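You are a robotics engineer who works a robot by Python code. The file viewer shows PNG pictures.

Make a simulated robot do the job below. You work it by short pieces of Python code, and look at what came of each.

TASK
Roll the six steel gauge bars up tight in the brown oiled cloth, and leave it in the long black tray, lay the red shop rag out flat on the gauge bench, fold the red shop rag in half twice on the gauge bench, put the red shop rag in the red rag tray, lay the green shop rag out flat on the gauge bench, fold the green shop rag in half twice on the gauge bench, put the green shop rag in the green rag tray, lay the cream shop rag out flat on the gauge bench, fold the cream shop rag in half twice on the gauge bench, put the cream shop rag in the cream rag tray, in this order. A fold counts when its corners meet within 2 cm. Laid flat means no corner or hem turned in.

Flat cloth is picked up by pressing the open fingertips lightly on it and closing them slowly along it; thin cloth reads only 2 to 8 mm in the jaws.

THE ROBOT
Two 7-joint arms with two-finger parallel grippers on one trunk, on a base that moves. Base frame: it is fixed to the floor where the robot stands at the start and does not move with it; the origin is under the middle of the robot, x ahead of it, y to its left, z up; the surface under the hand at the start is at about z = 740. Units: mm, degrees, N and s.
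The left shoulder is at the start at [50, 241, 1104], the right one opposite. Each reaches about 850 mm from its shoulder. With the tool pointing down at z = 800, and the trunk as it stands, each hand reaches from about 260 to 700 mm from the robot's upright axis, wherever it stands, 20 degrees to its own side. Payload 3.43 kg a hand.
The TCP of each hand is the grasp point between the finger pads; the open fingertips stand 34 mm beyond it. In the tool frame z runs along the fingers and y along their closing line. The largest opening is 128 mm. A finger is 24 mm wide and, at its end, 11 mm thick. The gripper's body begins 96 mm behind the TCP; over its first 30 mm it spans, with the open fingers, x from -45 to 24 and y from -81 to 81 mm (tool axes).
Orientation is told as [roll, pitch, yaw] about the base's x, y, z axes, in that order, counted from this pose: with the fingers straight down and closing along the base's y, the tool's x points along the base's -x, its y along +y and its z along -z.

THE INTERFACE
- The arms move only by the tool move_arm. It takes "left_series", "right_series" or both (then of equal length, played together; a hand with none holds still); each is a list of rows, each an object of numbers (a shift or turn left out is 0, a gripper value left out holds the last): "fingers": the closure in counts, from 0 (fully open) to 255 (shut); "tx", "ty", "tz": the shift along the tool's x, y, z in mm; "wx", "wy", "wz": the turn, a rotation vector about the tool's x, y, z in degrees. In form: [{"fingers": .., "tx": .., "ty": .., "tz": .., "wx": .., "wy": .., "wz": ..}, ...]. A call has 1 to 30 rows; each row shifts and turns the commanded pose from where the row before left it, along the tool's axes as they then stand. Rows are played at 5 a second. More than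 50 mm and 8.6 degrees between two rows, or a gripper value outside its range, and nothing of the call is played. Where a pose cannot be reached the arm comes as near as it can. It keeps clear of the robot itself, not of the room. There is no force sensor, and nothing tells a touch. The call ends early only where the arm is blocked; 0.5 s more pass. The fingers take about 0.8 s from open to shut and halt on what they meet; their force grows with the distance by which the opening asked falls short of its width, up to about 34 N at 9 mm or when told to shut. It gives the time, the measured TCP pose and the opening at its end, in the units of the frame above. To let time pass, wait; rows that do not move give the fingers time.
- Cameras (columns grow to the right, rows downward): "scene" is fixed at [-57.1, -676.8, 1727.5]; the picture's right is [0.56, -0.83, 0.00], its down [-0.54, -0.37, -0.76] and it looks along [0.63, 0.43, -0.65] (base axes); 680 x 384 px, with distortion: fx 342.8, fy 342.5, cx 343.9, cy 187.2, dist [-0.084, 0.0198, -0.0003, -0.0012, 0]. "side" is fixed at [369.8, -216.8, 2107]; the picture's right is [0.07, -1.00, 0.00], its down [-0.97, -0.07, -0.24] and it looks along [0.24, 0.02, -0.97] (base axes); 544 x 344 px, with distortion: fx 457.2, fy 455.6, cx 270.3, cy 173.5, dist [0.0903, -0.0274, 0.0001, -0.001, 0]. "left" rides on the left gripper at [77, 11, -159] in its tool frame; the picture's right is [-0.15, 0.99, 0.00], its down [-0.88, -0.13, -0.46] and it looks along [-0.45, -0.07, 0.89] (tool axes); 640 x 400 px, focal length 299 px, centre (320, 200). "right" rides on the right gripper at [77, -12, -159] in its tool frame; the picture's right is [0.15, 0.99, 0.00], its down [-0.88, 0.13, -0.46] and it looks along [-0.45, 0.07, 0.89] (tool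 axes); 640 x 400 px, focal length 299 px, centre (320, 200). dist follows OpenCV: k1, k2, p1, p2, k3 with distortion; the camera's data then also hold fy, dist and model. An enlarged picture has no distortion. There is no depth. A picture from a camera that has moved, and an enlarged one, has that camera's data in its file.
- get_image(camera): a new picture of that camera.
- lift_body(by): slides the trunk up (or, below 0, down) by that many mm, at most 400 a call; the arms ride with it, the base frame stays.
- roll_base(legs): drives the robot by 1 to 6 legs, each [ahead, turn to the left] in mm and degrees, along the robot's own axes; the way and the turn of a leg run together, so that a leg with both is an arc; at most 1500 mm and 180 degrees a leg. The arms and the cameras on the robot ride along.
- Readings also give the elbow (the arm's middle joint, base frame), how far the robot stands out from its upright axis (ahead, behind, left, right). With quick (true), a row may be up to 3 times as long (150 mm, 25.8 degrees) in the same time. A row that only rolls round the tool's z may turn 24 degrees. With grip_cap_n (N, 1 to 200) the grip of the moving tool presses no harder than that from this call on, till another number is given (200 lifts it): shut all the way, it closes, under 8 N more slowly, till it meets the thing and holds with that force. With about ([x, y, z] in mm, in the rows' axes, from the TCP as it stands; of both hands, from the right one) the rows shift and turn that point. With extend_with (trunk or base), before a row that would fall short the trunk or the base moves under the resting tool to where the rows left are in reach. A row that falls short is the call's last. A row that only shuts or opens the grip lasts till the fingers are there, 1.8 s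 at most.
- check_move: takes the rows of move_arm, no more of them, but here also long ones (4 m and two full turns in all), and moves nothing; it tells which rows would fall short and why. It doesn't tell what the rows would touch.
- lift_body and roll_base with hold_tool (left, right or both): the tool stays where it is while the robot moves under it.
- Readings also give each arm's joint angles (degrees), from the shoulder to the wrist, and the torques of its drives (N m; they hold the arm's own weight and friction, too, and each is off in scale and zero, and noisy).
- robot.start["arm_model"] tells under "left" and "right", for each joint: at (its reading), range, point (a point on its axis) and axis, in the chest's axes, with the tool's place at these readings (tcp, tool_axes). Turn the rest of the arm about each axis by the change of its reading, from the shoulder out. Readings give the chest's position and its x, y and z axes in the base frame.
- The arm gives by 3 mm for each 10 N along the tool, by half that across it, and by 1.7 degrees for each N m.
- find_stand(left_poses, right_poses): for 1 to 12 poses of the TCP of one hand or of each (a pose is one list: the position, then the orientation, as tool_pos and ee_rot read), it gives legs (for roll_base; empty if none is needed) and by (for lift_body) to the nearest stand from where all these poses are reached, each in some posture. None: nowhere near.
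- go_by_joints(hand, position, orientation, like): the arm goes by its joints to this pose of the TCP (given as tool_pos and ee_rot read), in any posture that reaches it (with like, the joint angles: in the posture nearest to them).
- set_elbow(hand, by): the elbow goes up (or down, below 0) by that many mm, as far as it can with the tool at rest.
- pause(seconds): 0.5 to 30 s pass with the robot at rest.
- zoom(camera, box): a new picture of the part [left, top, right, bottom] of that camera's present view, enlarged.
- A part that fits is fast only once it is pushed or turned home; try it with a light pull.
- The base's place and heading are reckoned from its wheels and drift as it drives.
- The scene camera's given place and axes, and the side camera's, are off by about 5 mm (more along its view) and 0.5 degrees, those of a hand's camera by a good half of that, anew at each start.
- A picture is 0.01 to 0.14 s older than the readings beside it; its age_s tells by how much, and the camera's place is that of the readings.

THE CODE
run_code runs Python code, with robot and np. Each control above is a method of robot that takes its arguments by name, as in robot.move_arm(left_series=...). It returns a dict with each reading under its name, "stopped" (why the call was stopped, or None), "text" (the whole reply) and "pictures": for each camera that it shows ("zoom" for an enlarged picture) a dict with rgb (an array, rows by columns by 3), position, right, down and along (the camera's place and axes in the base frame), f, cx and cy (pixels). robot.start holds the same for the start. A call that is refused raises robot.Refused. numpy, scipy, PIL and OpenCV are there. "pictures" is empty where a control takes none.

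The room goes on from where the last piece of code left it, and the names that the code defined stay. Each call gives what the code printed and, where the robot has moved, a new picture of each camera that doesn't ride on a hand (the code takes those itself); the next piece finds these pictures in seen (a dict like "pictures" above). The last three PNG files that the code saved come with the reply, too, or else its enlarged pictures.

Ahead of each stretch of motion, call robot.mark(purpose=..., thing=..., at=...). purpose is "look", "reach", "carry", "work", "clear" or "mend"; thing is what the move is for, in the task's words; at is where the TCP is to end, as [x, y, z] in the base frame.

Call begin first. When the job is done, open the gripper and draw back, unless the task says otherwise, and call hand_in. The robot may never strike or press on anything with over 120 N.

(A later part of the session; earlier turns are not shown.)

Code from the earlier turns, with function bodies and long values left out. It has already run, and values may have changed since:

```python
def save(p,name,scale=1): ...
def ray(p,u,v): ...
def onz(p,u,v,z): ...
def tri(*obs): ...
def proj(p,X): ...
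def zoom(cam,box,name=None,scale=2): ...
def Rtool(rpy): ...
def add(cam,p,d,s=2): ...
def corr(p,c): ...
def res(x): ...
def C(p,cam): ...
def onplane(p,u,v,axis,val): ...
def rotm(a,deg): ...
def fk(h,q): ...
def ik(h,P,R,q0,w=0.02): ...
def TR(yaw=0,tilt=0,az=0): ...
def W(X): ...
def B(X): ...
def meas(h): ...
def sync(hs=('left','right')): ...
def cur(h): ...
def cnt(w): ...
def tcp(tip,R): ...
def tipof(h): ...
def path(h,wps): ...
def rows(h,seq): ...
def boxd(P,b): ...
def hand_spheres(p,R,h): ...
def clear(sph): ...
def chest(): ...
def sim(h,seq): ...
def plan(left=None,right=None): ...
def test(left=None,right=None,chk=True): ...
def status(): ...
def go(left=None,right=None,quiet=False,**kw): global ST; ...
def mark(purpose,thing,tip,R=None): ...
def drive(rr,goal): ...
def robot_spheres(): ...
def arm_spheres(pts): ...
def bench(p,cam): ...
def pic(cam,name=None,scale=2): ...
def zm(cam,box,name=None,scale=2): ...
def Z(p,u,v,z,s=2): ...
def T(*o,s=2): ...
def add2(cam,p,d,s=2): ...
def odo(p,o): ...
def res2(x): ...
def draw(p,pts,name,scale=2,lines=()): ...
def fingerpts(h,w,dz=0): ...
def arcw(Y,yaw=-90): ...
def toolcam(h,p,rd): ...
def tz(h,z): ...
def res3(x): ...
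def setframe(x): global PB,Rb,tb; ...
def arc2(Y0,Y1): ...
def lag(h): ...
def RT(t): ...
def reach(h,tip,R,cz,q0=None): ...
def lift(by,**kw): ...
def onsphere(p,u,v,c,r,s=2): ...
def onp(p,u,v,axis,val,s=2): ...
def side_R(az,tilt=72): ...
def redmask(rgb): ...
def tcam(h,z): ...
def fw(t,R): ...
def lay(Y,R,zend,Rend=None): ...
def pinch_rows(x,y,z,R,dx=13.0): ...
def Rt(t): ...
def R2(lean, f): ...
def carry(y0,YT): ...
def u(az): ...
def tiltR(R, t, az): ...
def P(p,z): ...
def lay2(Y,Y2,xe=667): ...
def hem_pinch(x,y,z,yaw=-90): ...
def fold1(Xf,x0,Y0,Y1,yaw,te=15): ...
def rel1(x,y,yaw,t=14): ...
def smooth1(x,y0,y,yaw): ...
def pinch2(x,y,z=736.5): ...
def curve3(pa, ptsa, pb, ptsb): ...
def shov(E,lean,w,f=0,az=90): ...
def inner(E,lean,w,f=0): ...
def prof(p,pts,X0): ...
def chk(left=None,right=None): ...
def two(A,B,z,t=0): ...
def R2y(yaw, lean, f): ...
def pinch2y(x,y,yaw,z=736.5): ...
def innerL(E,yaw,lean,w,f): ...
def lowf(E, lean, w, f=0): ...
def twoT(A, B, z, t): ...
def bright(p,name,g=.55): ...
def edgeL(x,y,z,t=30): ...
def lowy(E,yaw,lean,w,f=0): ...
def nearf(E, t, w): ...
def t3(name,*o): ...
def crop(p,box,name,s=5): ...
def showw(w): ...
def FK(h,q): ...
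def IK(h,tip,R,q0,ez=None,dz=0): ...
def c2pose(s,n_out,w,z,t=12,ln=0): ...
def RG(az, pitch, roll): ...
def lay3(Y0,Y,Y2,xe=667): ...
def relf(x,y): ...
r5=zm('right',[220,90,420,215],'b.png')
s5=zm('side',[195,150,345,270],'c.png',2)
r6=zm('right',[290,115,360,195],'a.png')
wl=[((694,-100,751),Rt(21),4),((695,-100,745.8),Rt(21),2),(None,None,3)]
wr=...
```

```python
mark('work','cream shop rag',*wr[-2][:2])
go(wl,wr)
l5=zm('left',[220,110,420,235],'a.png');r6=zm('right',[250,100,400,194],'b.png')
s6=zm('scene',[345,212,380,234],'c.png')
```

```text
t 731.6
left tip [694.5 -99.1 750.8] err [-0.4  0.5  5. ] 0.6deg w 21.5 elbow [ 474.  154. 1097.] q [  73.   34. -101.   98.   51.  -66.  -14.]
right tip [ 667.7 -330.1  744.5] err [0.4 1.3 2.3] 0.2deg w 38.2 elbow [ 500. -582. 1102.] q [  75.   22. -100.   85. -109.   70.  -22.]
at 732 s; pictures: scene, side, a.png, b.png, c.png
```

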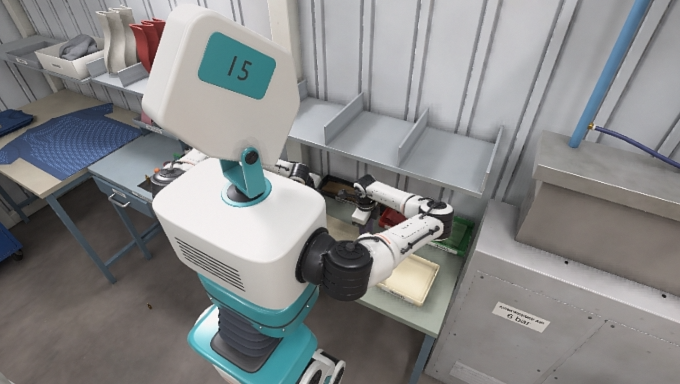

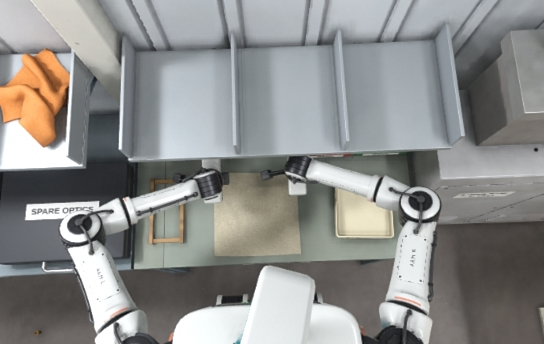

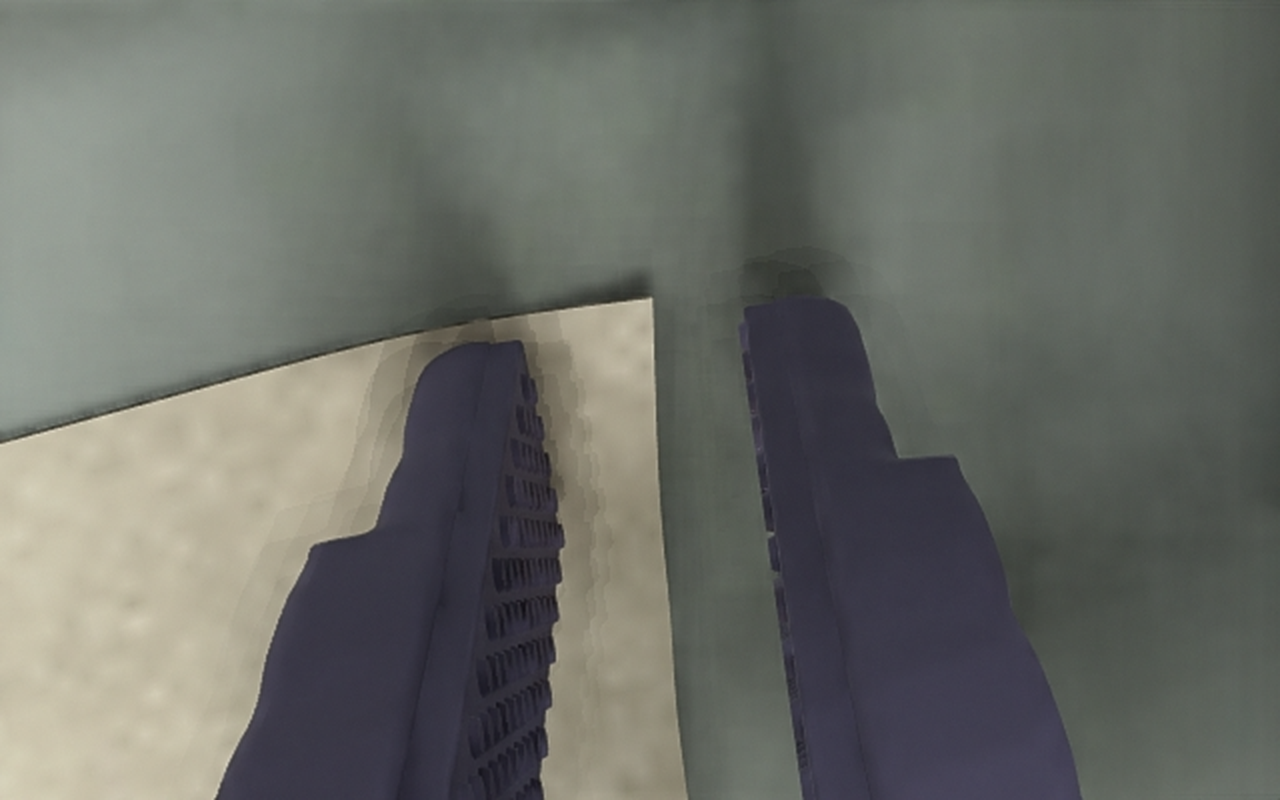

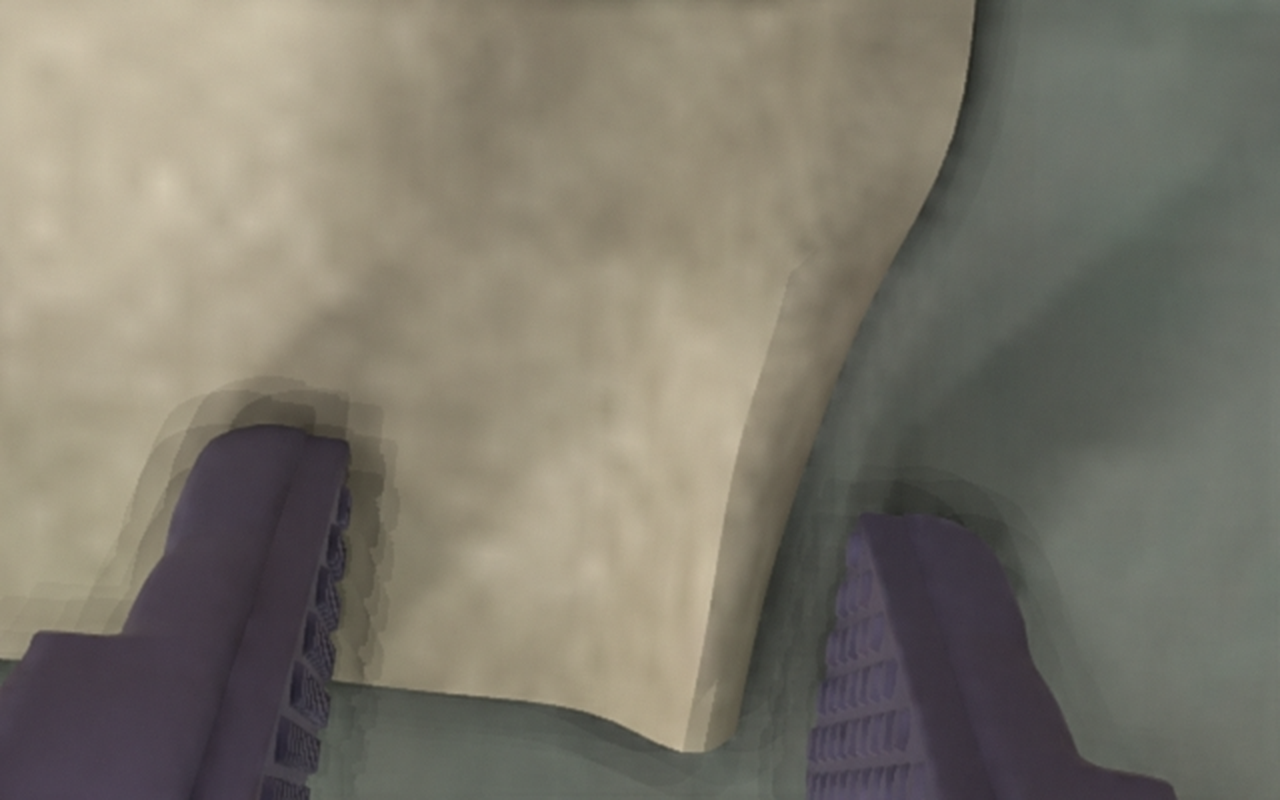

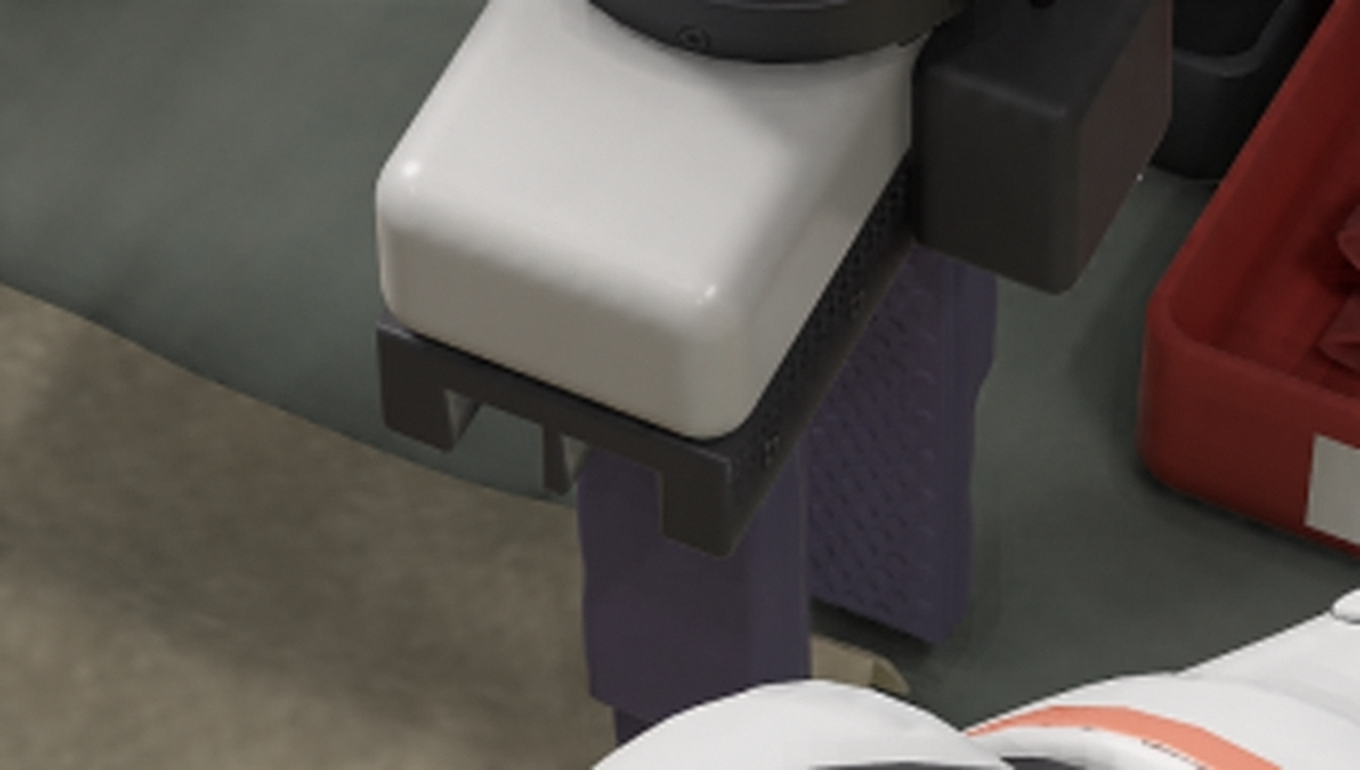

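```python
t3('apex',(r5,585,604),(r6,685,750),(s6,875,657))
t3('apex r only',(r5,585,604),(r6,685,750))
t3('leg',(r5,599,600),(r6,738,727))
t3('leg s',(r6,738,727),(s6,910,690))
for z in (742,746,750): print(z,Z(r6,738,727,z).round(1),Z(r6,685,750,z).round(1),Z(r6,775,560,z).round(1),Z(r6,720,540,z).round(1))
print(Z(r6,335,681,742),Z(r6,560,706,743),Z(r6,970,60,742),r6['position'])
r7=zm('right',[315,150,355,194],'b.png');bright(r7,'b.png',0.8)
```

```text
apex [ 674.2 -339.2  755.1] [1.1 0.6 1.7]
apex r only [ 674.  -339.5  753.4] [0.3 0.3]
leg [ 681.1 -344.3  740. ] [0.8 0.8]
leg s [ 681.  -342.3  744.2] [1. 1.]
742 [ 680.7 -342.6  742. ] [ 676.5 -345.1  742. ] [ 681.2 -327.4  742. ] [ 676.4 -326.1  742. ]
746 [ 679.7 -340.7  746. ] [ 675.6 -343.2  746. ] [ 680.2 -325.9  746. ] [ 675.5 -324.7  746. ]
750 [ 678.7 -338.9  750. ] [ 674.7 -341.4  750. ] [ 679.2 -324.4  750. ] [ 674.5 -323.2  750. ]
[ 646.6 -341.4  742. ] [ 665.2 -341.5  743. ] [ 688.9 -286.4  742. ] [ 633.  -256.   933.5]
at 732 s; pictures: b.png
```

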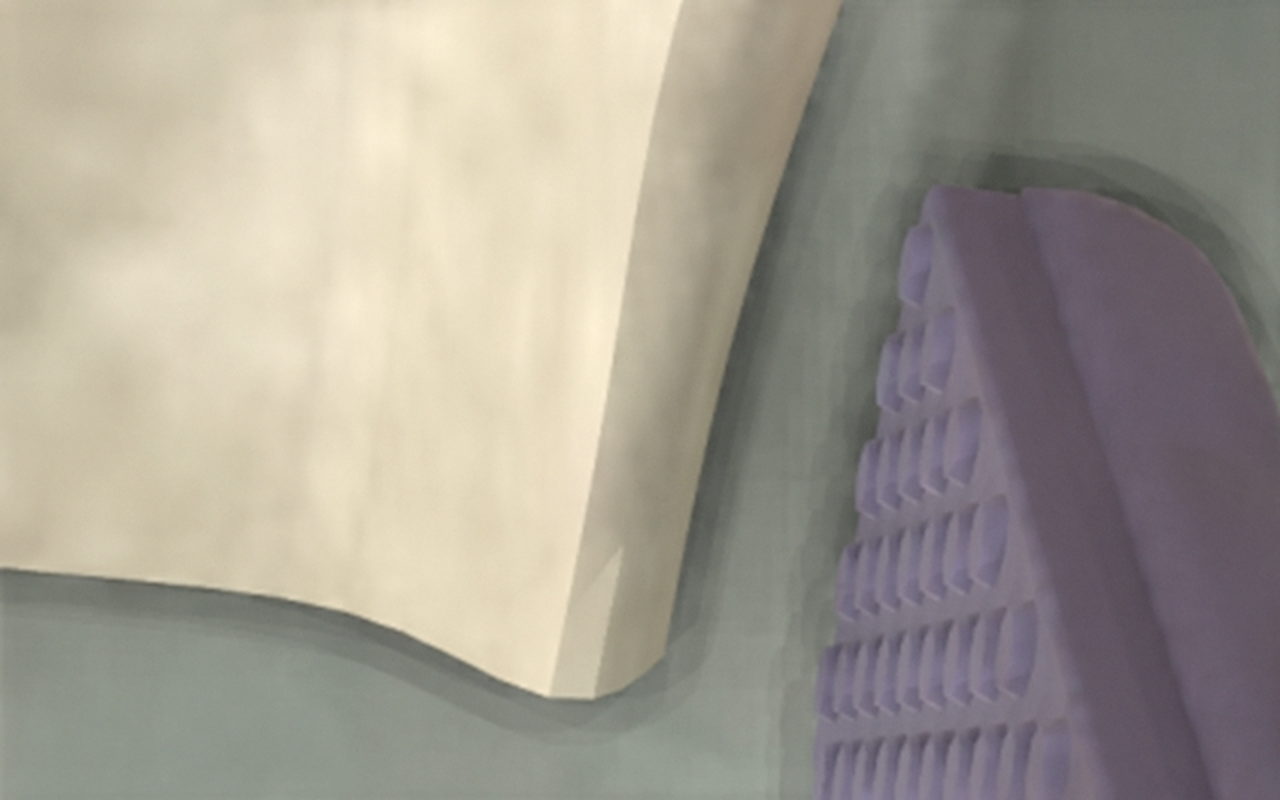

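```python
wr=[((669,-330,758),Rt(6),3),((672,-330,761),Rt(4),4,[25,12,0,0]),((673,-330,754),Rt(4),1),((668.5,-330,741),Rt(4),3),((680,-330,740.3),Rt(4),3),(None,None,3),((680,-330,762),Rt(6),2),((655,-330,790),Rt(16),3)]
wl=[(None,None,12),((694,-100,768),Rt(21),3),((660,-101,795),Rt(20),4)]
test(wl,wr)
```

```text
sim left ik err 0.0 clearance (44, 'shelf', 29, 16) q end [ 77.  38. -99. 109.  54. -73. -11.] j4 97.0 109.0 |j6| 73.0 |j7| 14.0
 sim right ik err 0.0 clearance (12, 'shelf', 26, 6) q end [  79.   27. -101.  102. -119.   73.  -10.] j4 77.0 102.0 |j6| 73.0 |j7| 29.0
  left 22 rows, max step 13.5 mm 0.2 deg
  right 22 rows, max step 16.9 mm 3.3 deg
  hand-hand gap (72, 20)
   every row is in reach
at 732 s; pictures: scene, side
```

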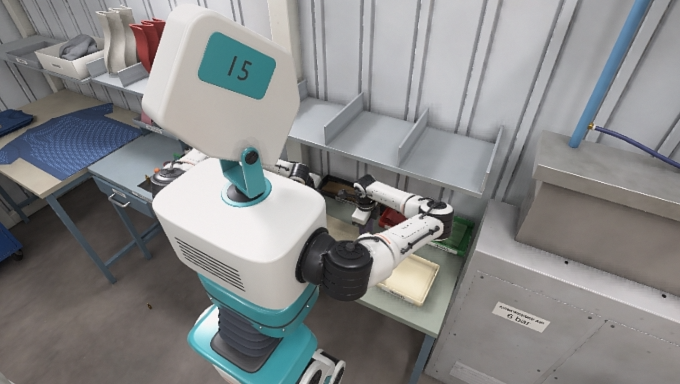

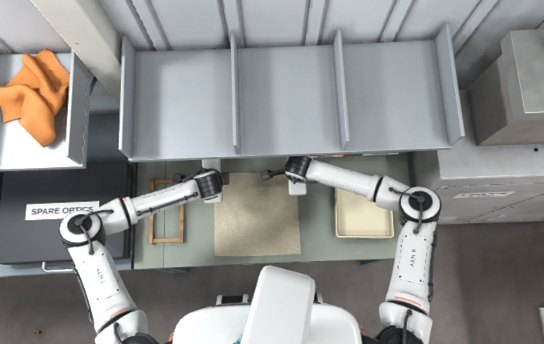

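```python
wr=[((669,-330,758),Rt(8),3),((672,-330,761),Rt(8),4,[25,12,0,0]),((673,-330,754.5),Rt(8),1),((669,-330,742),Rt(8),3),((682,-330,741.2),Rt(8),3),(None,None,3),((681,-330,760),Rt(10),2),((652,-331,778),Rt(15),3)]
wl=[(None,None,15),((694,-100,766),Rt(21),3),((665,-101,785),Rt(19),4)]
test(wl,wr,chk=False)
mark('work','cream shop rag',(682,-330,741.2),Rt(8))
go(wl,wr)
l5=zm('left',[220,90,460,240],'a.png');r6=zm('right',[220,80,460,230],'b.png')
s6=zm('scene',[335,205,385,240],'c.png')
```

```text
sim left ik err 0.0 clearance (46, 'shelf', 28, 18) q end [ 76.  37. -99. 106.  55. -72. -12.] j4 97.0 106.0 |j6| 72.0 |j7| 14.0
 sim right ik err 0.0 clearance (22, 'shelf', 26, 6) q end [  78.   27. -102.  100. -119.   72.  -10.] j4 82.0 100.0 |j6| 72.0 |j7| 24.0
  left 22 rows, max step 10.7 mm 0.5 deg
  right 22 rows, max step 15.5 mm 1.7 deg
  hand-hand gap (72, 17)
t 736.4
left tip [664.4 -99.8 785.5] err [-0.5  0.9  0.5] 0.5deg w 21.8 elbow [ 474.  169. 1121.] q [  76.   37. -100.  106.   55.  -72.  -12.]
right tip [ 652.1 -332.2  778.9] err [ 0.2 -1.1  0.9] 0.4deg w 0.0 elbow [ 493. -605. 1120.] q [  78.   27. -102.  101. -119.   73.   -9.]
at 736 s; pictures: scene, side, a.png, b.png, c.png
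```

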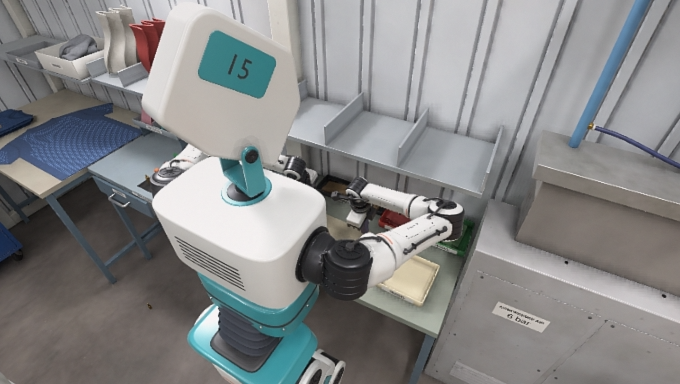

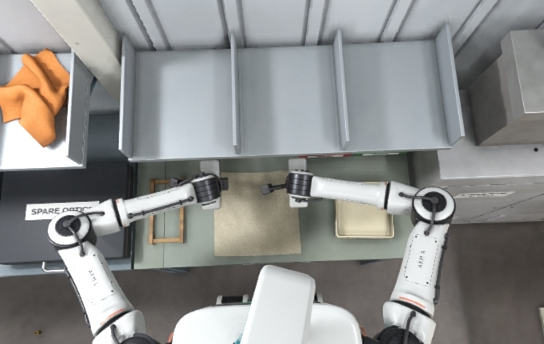

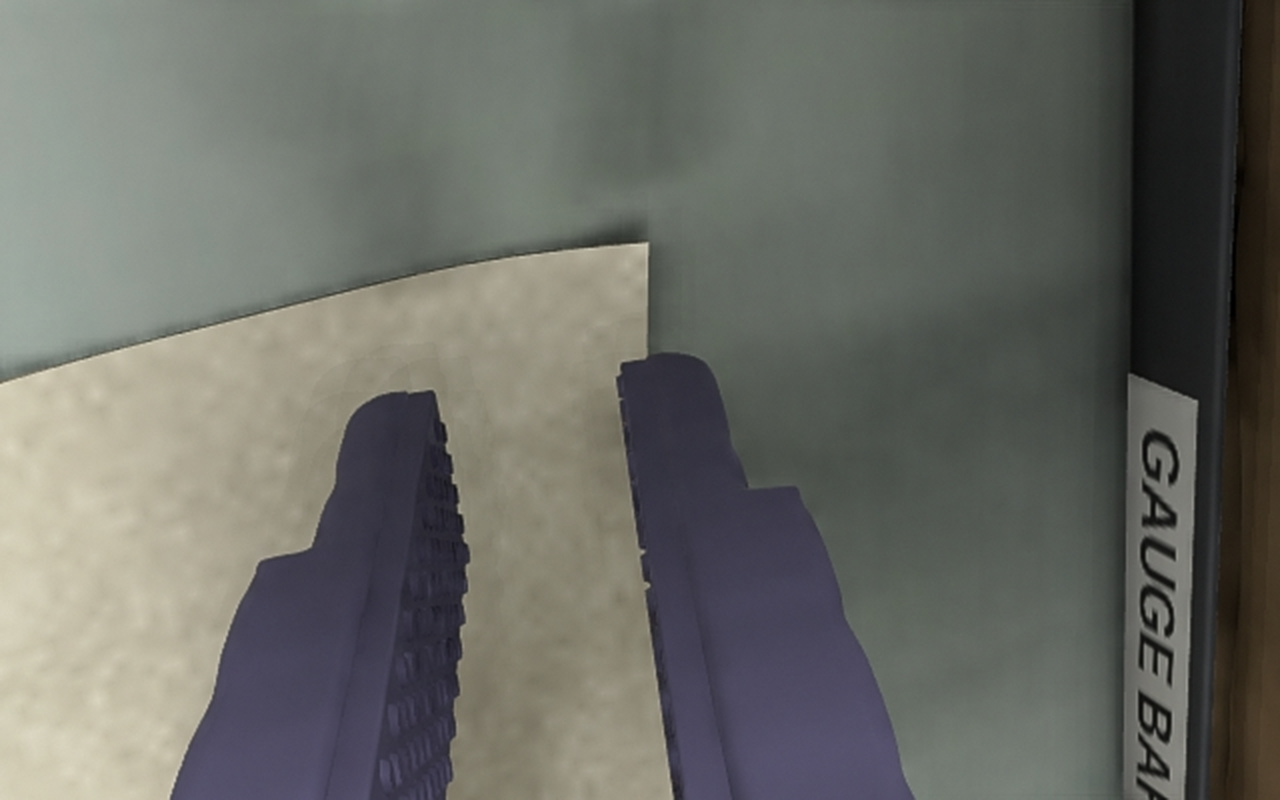

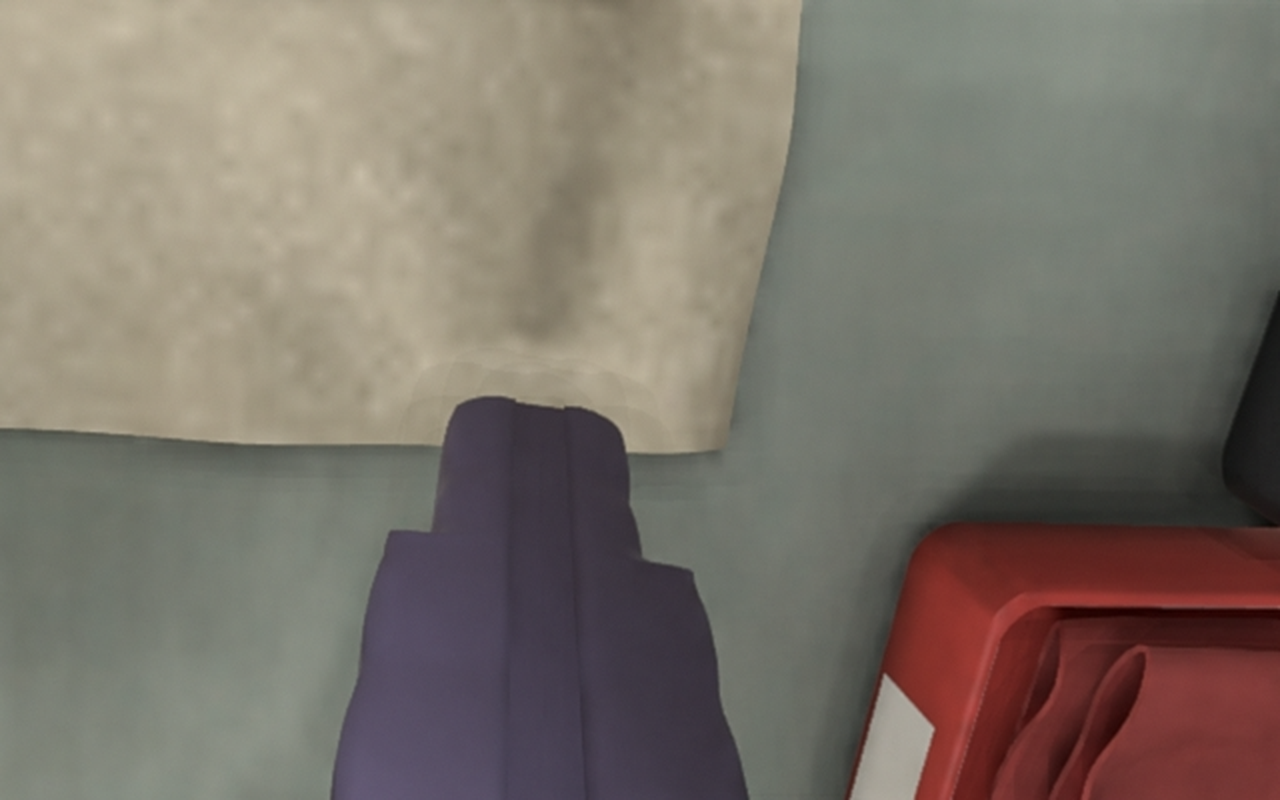

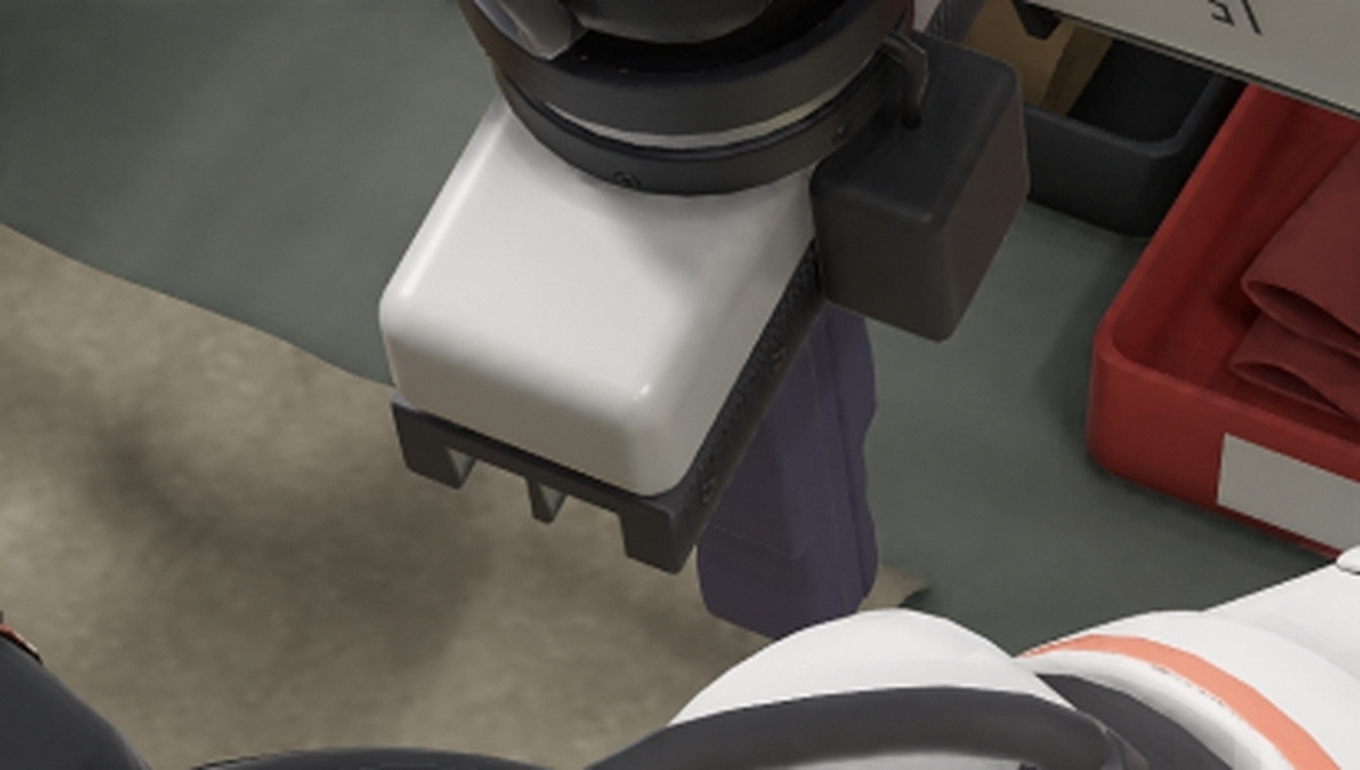

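```python
s5=zm('side',[195,150,345,270],'c.png',2)
FLc=Z(l5,648,241,743);FRc=Z(r6,726,450,742.5);print('far',FLc.round(1),FRc.round(1),Z(r6,800,10,742).round(1),T((r6,726,450),(s6,928,585)))
s7=zm('side',[205,225,310,270],'a.png',2)
```

```text
far [699.4 -87.7 743. ] [ 693.6 -339.9  742.5] [ 691.2 -274.9  742. ] (array([ 694. , -340.2,  742.3]), array([0.4, 0.4]))
at 736 s; pictures: c.png, a.png
```

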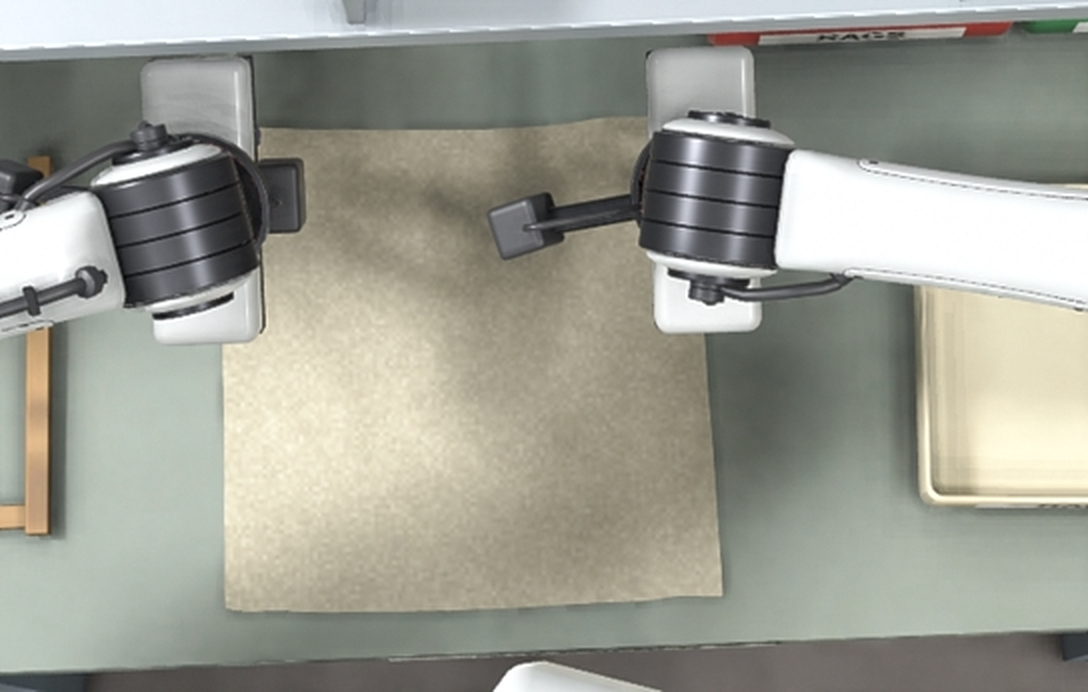

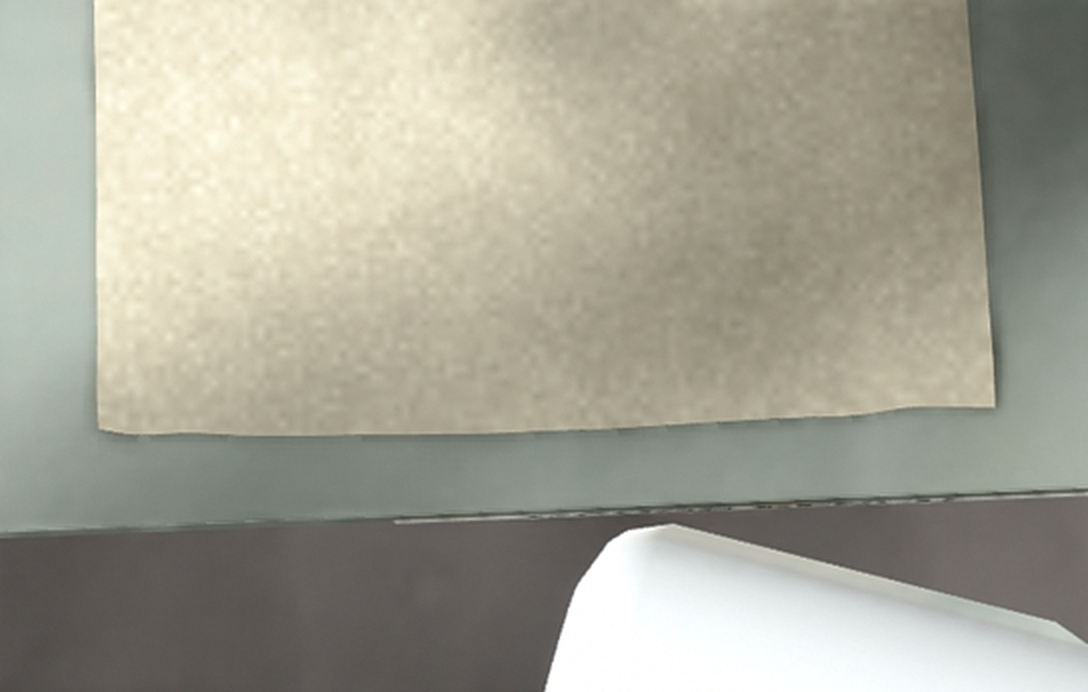

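```python
for uv in [(100,429),(135,434),(190,433),(230,435),(550,431),(860,412),(910,407),(950,406),(996,407)]: print(uv,Z(s7,*uv,742).round(1))
for n in ['L','Rr','pl0','pr0','pl2','pr2','pr3','pr4','SW']:
    try: print(n);showw(globals()[n])
    except Exception as e: print('  ',str(globals()[n])[:150])
```

```text
(100, 429) [441.8 -86.6 742. ]
(135, 434) [440.1 -96.6 742. ]
(190, 433) [ 439.8 -112.4  742. ]
(230, 435) [ 438.8 -123.8  742. ]
(550, 431) [ 436.5 -215.5  742. ]
(860, 412) [ 438.6 -304.4  742. ]
(910, 407) [ 439.5 -318.8  742. ]
(950, 406) [ 439.4 -330.3  742. ]
(996, 407) [ 438.6 -343.4  742. ]
L
    [ 644 -335  750] yaw 2 tilt 17 az -70 (3,)
    None None (1, 9)
    [ 644.1 -339.7  750.8] yaw 2 tilt 19 az -72 (1, 18)
    [ 644.2 -346.4  751.6] yaw 2 tilt 20 az -73 (2, 22)
    [ 644.2 -356.4  750.6] yaw 2 tilt 20 az -73 (2,)
    [ 644.2 -358.4  746.1] yaw 2 tilt 20 az -73 (2,)
    None None (2,)
    [ 644.2 -353.3  763.7] yaw 2 tilt 21 az -74 (2,)
    [ 640 -300  800] yaw -12 tilt 23 az -81 (3, 22)
Rr
    [ 635 -318  760] yaw -90 tilt 22 az 90 (2,)
    [ 630 -385  790] yaw -55 tilt 26 az 85 (5, 50)
    [ 625 -440  800] yaw 2 tilt 29 az 75 (7, 20)
pl0
   {'position': array([ 536.5, -291.3,  940.9]), 'right': array([ 0.2,  1. , -0.2]), 'down': array([ 0.8, -0.1,  0.5]), 'along': array([ 0.5, -0.2, -0.8]
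pr0
   {'position': array([ 481.1, -489.7,  974. ]), 'right': array([-0.1,  1. , -0. ]), 'down': array([0.7, 0.1, 0.7]), 'along': array([ 0.7,  0.1, -0.8]), 
pl2
   {'position': array([ 478.9, -278.6,  982.9]), 'right': array([ 0.2,  1. , -0. ]), 'down': array([ 0.7, -0.1,  0.7]), 'along': array([ 0.7, -0.1, -0.7]
pr2
   {'position': array([ 592.2, -385.5,  933.2]), 'right': array([-0.1,  1. ,  0.1]), 'down': array([0.9, 0.1, 0.5]), 'along': array([ 0.4,  0.1, -0.9]), 
pr3
   {'position': array([ 558.1, -489. ,  950.4]), 'right': array([-0.1,  0.8,  0.6]), 'down': array([ 0.9, -0.2,  0.4]), 'along': array([ 0.5,  0.6, -0.7]
pr4
   {'position': array([ 558.1, -489. ,  950.4]), 'right': array([-0.1,  0.8,  0.6]), 'down': array([ 0.9, -0.2,  0.4]), 'along': array([ 0.5,  0.6, -0.7]
SW
    [ 613.  -319.3  766.1] yaw -0 tilt 35 az 90 (2,)
    [ 613.  -319.   778.4] yaw 0 tilt 42 az 90 (2,)
    [ 618.  -308.5  783.6] yaw 0 tilt 52 az 90 (3,)
    [ 682.  -304.5  787.6] yaw 0 tilt 52 az 90 (6,)
    [ 682.  -322.6  759.4] yaw -0 tilt 45 az 90 (4,)
at 736 s; pictures: none, as the robot has not moved
```

```python
R0=TR(-90,0.9,0)
wl=[((560,-107,800),Rt(10),4,35),((462,-112,778),Rt(2),4),((453.5,-112,762),R0,2),(None,None,2)]
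wr=[((555,-324,798),Rt(8),4,35),((462,-319,778),Rt(2),4),((453,-319,762),R0,2),(None,None,2)]
test(wl,wr)
mark('reach','cream shop rag',(453,-319,762),R0)
go(wl,wr)
l5=zm('left',[220,90,460,240],'a.png');r6=zm('right',[220,80,460,230],'b.png')
s6=zm('side',[195,150,345,270],'c.png',2)
```

```text
sim left ik err 0.0 clearance (47, 'shelf', 8, 0) q end [  70.   40. -104.  130.   60.  -81.    5.] j4 109.0 131.0 |j6| 82.0 |j7| 11.0
 sim right ik err 0.0 clearance (45, 'shelf', 8, 0) q end [  72.   28. -105.  124. -117.   81.   10.] j4 103.0 125.0 |j6| 82.0 |j7| 11.0
  left 12 rows, max step 29.6 mm 2.2 deg
  right 12 rows, max step 27.9 mm 1.8 deg
  hand-hand gap (53, 7)
   every row is in reach
t 738.9
left tip [ 452.7 -109.9  763.5] err [-1.   1.8  1.5] 0.5deg w 34.5 elbow [ 457.  181. 1094.] q [  71.   40. -104.  130.   60.  -81.    5.]
right tip [ 453.4 -318.1  764. ] err [0.6 1.  2. ] 0.3deg w 34.9 elbow [ 486. -610. 1093.] q [  73.   28. -105.  124. -116.   80.   10.]
at 739 s; pictures: scene, side, a.png, b.png, c.png
```

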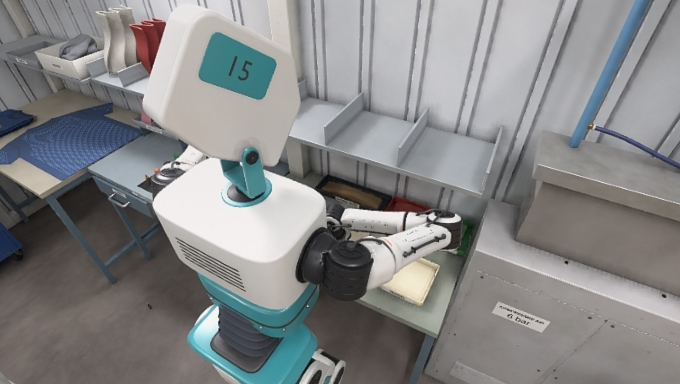

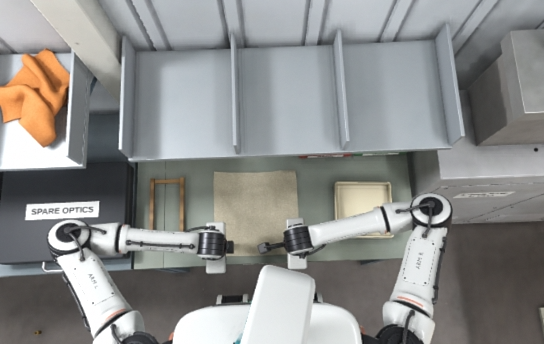

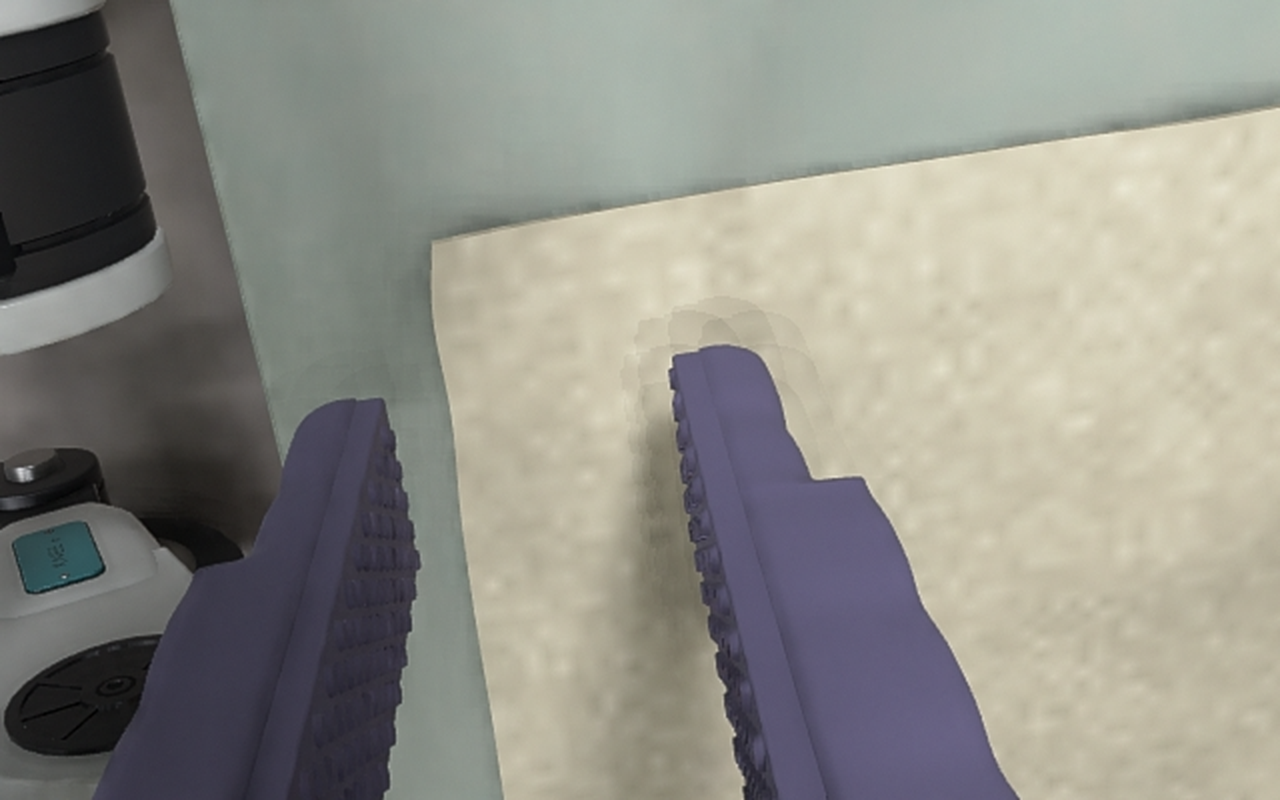

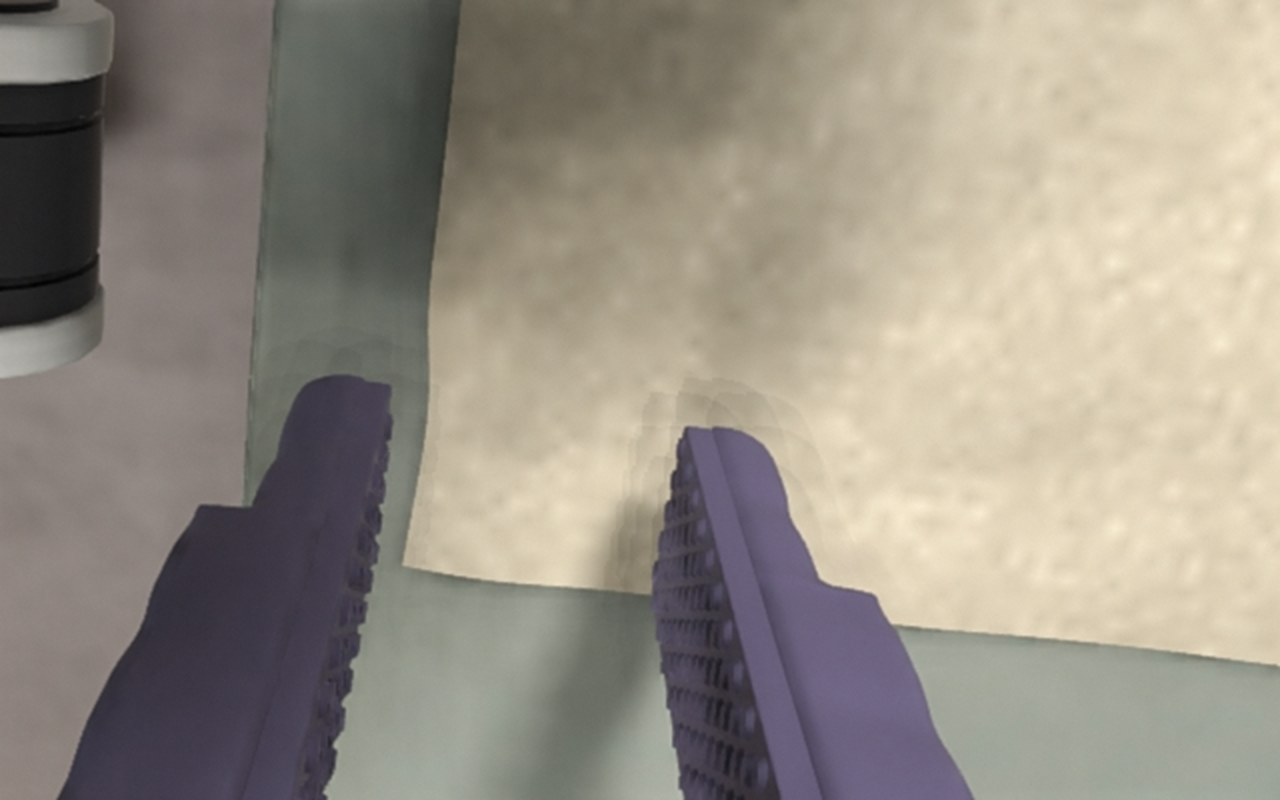

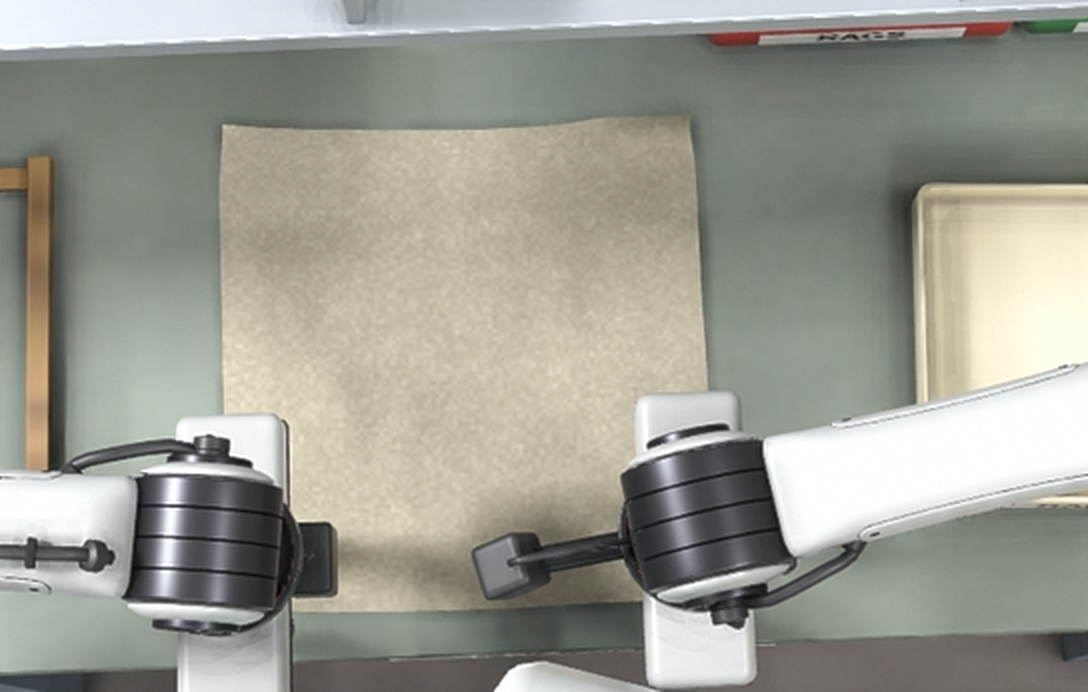

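```python
hl=Z(l5,450,400,742);hr=Z(r6,428,400,742);print(hl.round(1),Z(l5,432,242,742).round(1),hr.round(1),Z(r6,403,566,742).round(1),Z(s6,222,124,742.5).round(1),Z(s6,690,115,742.5).round(1))
xl=hl[0]+13.3+0.8;xr=hr[0]+13.3-0.5
wl=hem_pinch(xl,-113,737.3);wr=hem_pinch(xr,-319,737.5)
wl[0]=(wl[0][0],wl[0][1],2);wr[0]=(wr[0][0],wr[0][1],2)
print(xl,xr)
if abs(xl-453.5)<3 and abs(xr-453)<3:
    mark('work','cream shop rag',wr[-2][0],wr[-2][1])
    go(wl,wr)
    l5=zm('left',[220,90,460,240],'a.png');r6=zm('right',[220,80,460,230],'b.png')
```

```text
[ 440.8 -108.6  742. ] [442.2 -86.1 742. ] [ 439.2 -316.3  742. ] [ 438.5 -342.   742. ] [700.2 -86.2 742.5] [ 695.6 -339.2  742.5]
454.86216234976195 451.98622544092456
t 742.4
left tip [ 466.3 -111.8  740.9] err [-4.1  0.9  3.6] 0.9deg w 2.3 elbow [ 456.  178. 1082.] q [  69.   39. -105.  126.   58.  -79.    3.]
right tip [ 464.9 -317.7  740.5] err [-2.7  1.5  3. ] 0.6deg w 2.6 elbow [ 483. -608. 1085.] q [  71.   27. -107.  121. -120.   78.    9.]
at 742 s; pictures: scene, side, a.png, b.png
```

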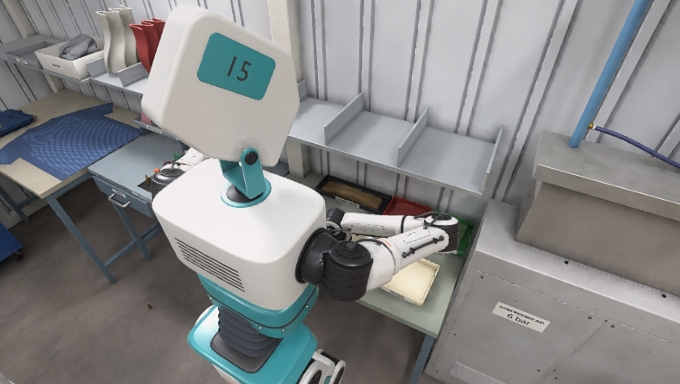

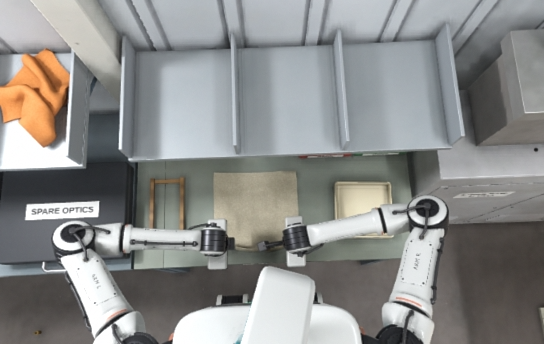

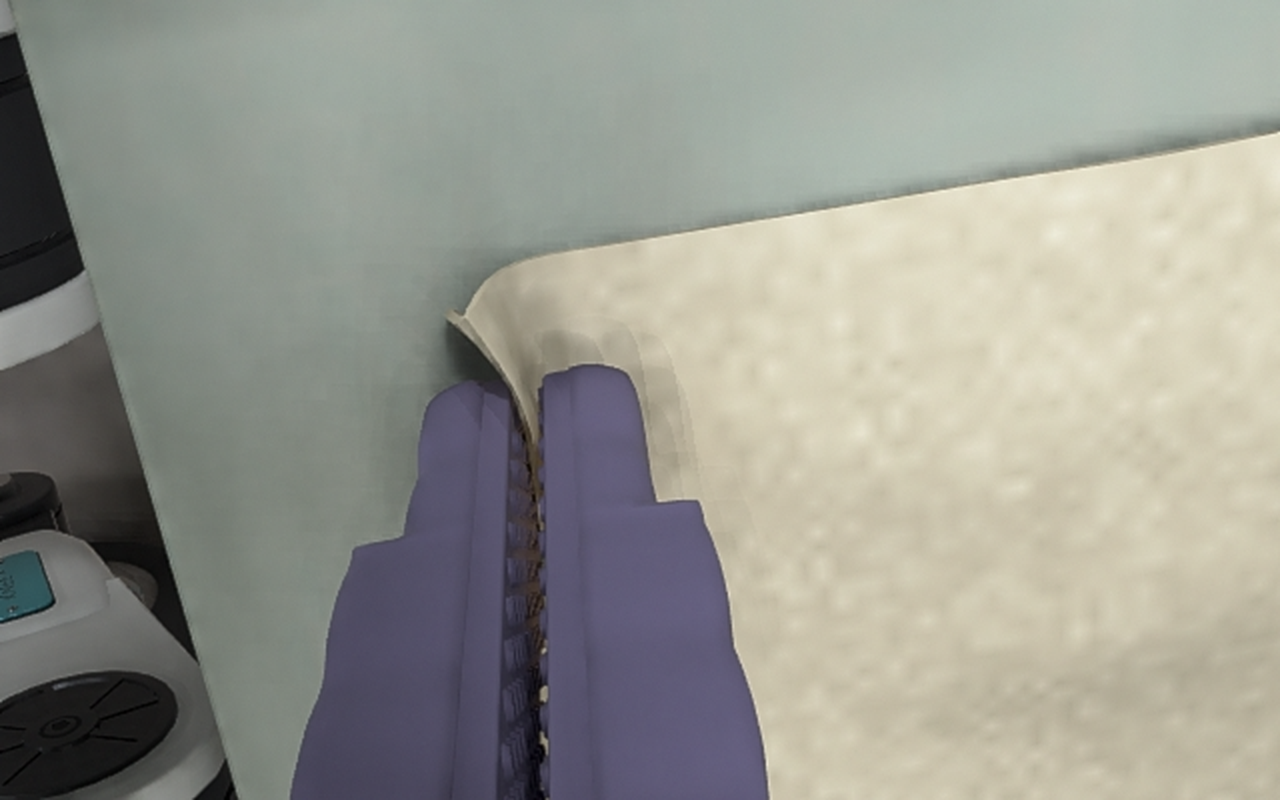

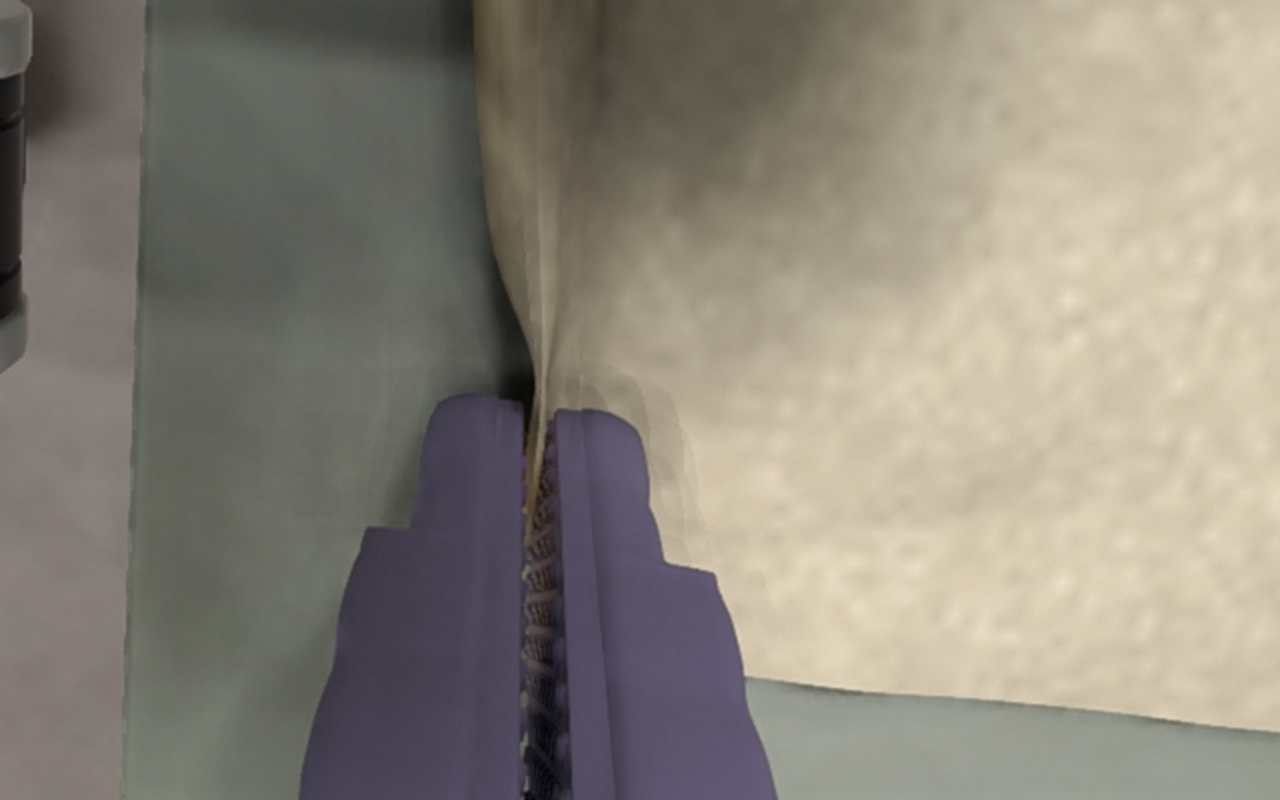

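```python
wl=fold1(698.5,xl+16,-113,-113.5,-90);wr=fold1(695,xr+16,-319,-318,-90)
test(wl,wr)
mark('work','cream shop rag',wr[-1][0],wr[-1][1])
go(wl,wr)
l5=zm('left',[180,90,460,265],'a.png');r6=zm('right',[180,70,460,245],'b.png')
s6=zm('side',[195,150,325,230],'c.png',2)
```

```text
sim left ik err 0.0 clearance (57, 'shelf', 27, 17) q end [  74.   33. -100.  100.   57.  -69.  -14.] j4 100.0 130.0 |j6| 83.0 |j7| 14.0
 sim right ik err 0.0 clearance (55, 'shelf', 26, 17) q end [  76.   23. -103.   96. -121.   70.  -10.] j4 96.0 125.0 |j6| 83.0 |j7| 10.0
  left 18 rows, max step 29.9 mm 1.5 deg
  right 18 rows, max step 29.9 mm 1.5 deg
  hand-hand gap (52, 1)
   every row is in reach
t 746.4
left tip [ 659.4 -111.3  752.7] err [-0.9  2.   1.7] 0.5deg w 2.3 elbow [ 479.  152. 1102.] q [  73.   33. -100.  100.   57.  -70.  -14.]
right tip [ 657.6 -316.2  751.4] err [0.8 2.  0.5] 0.5deg w 2.6 elbow [ 497. -587. 1105.] q [  76.   23. -103.   95. -121.   70.  -10.]
at 746 s; pictures: scene, side, a.png, b.png, c.png
```

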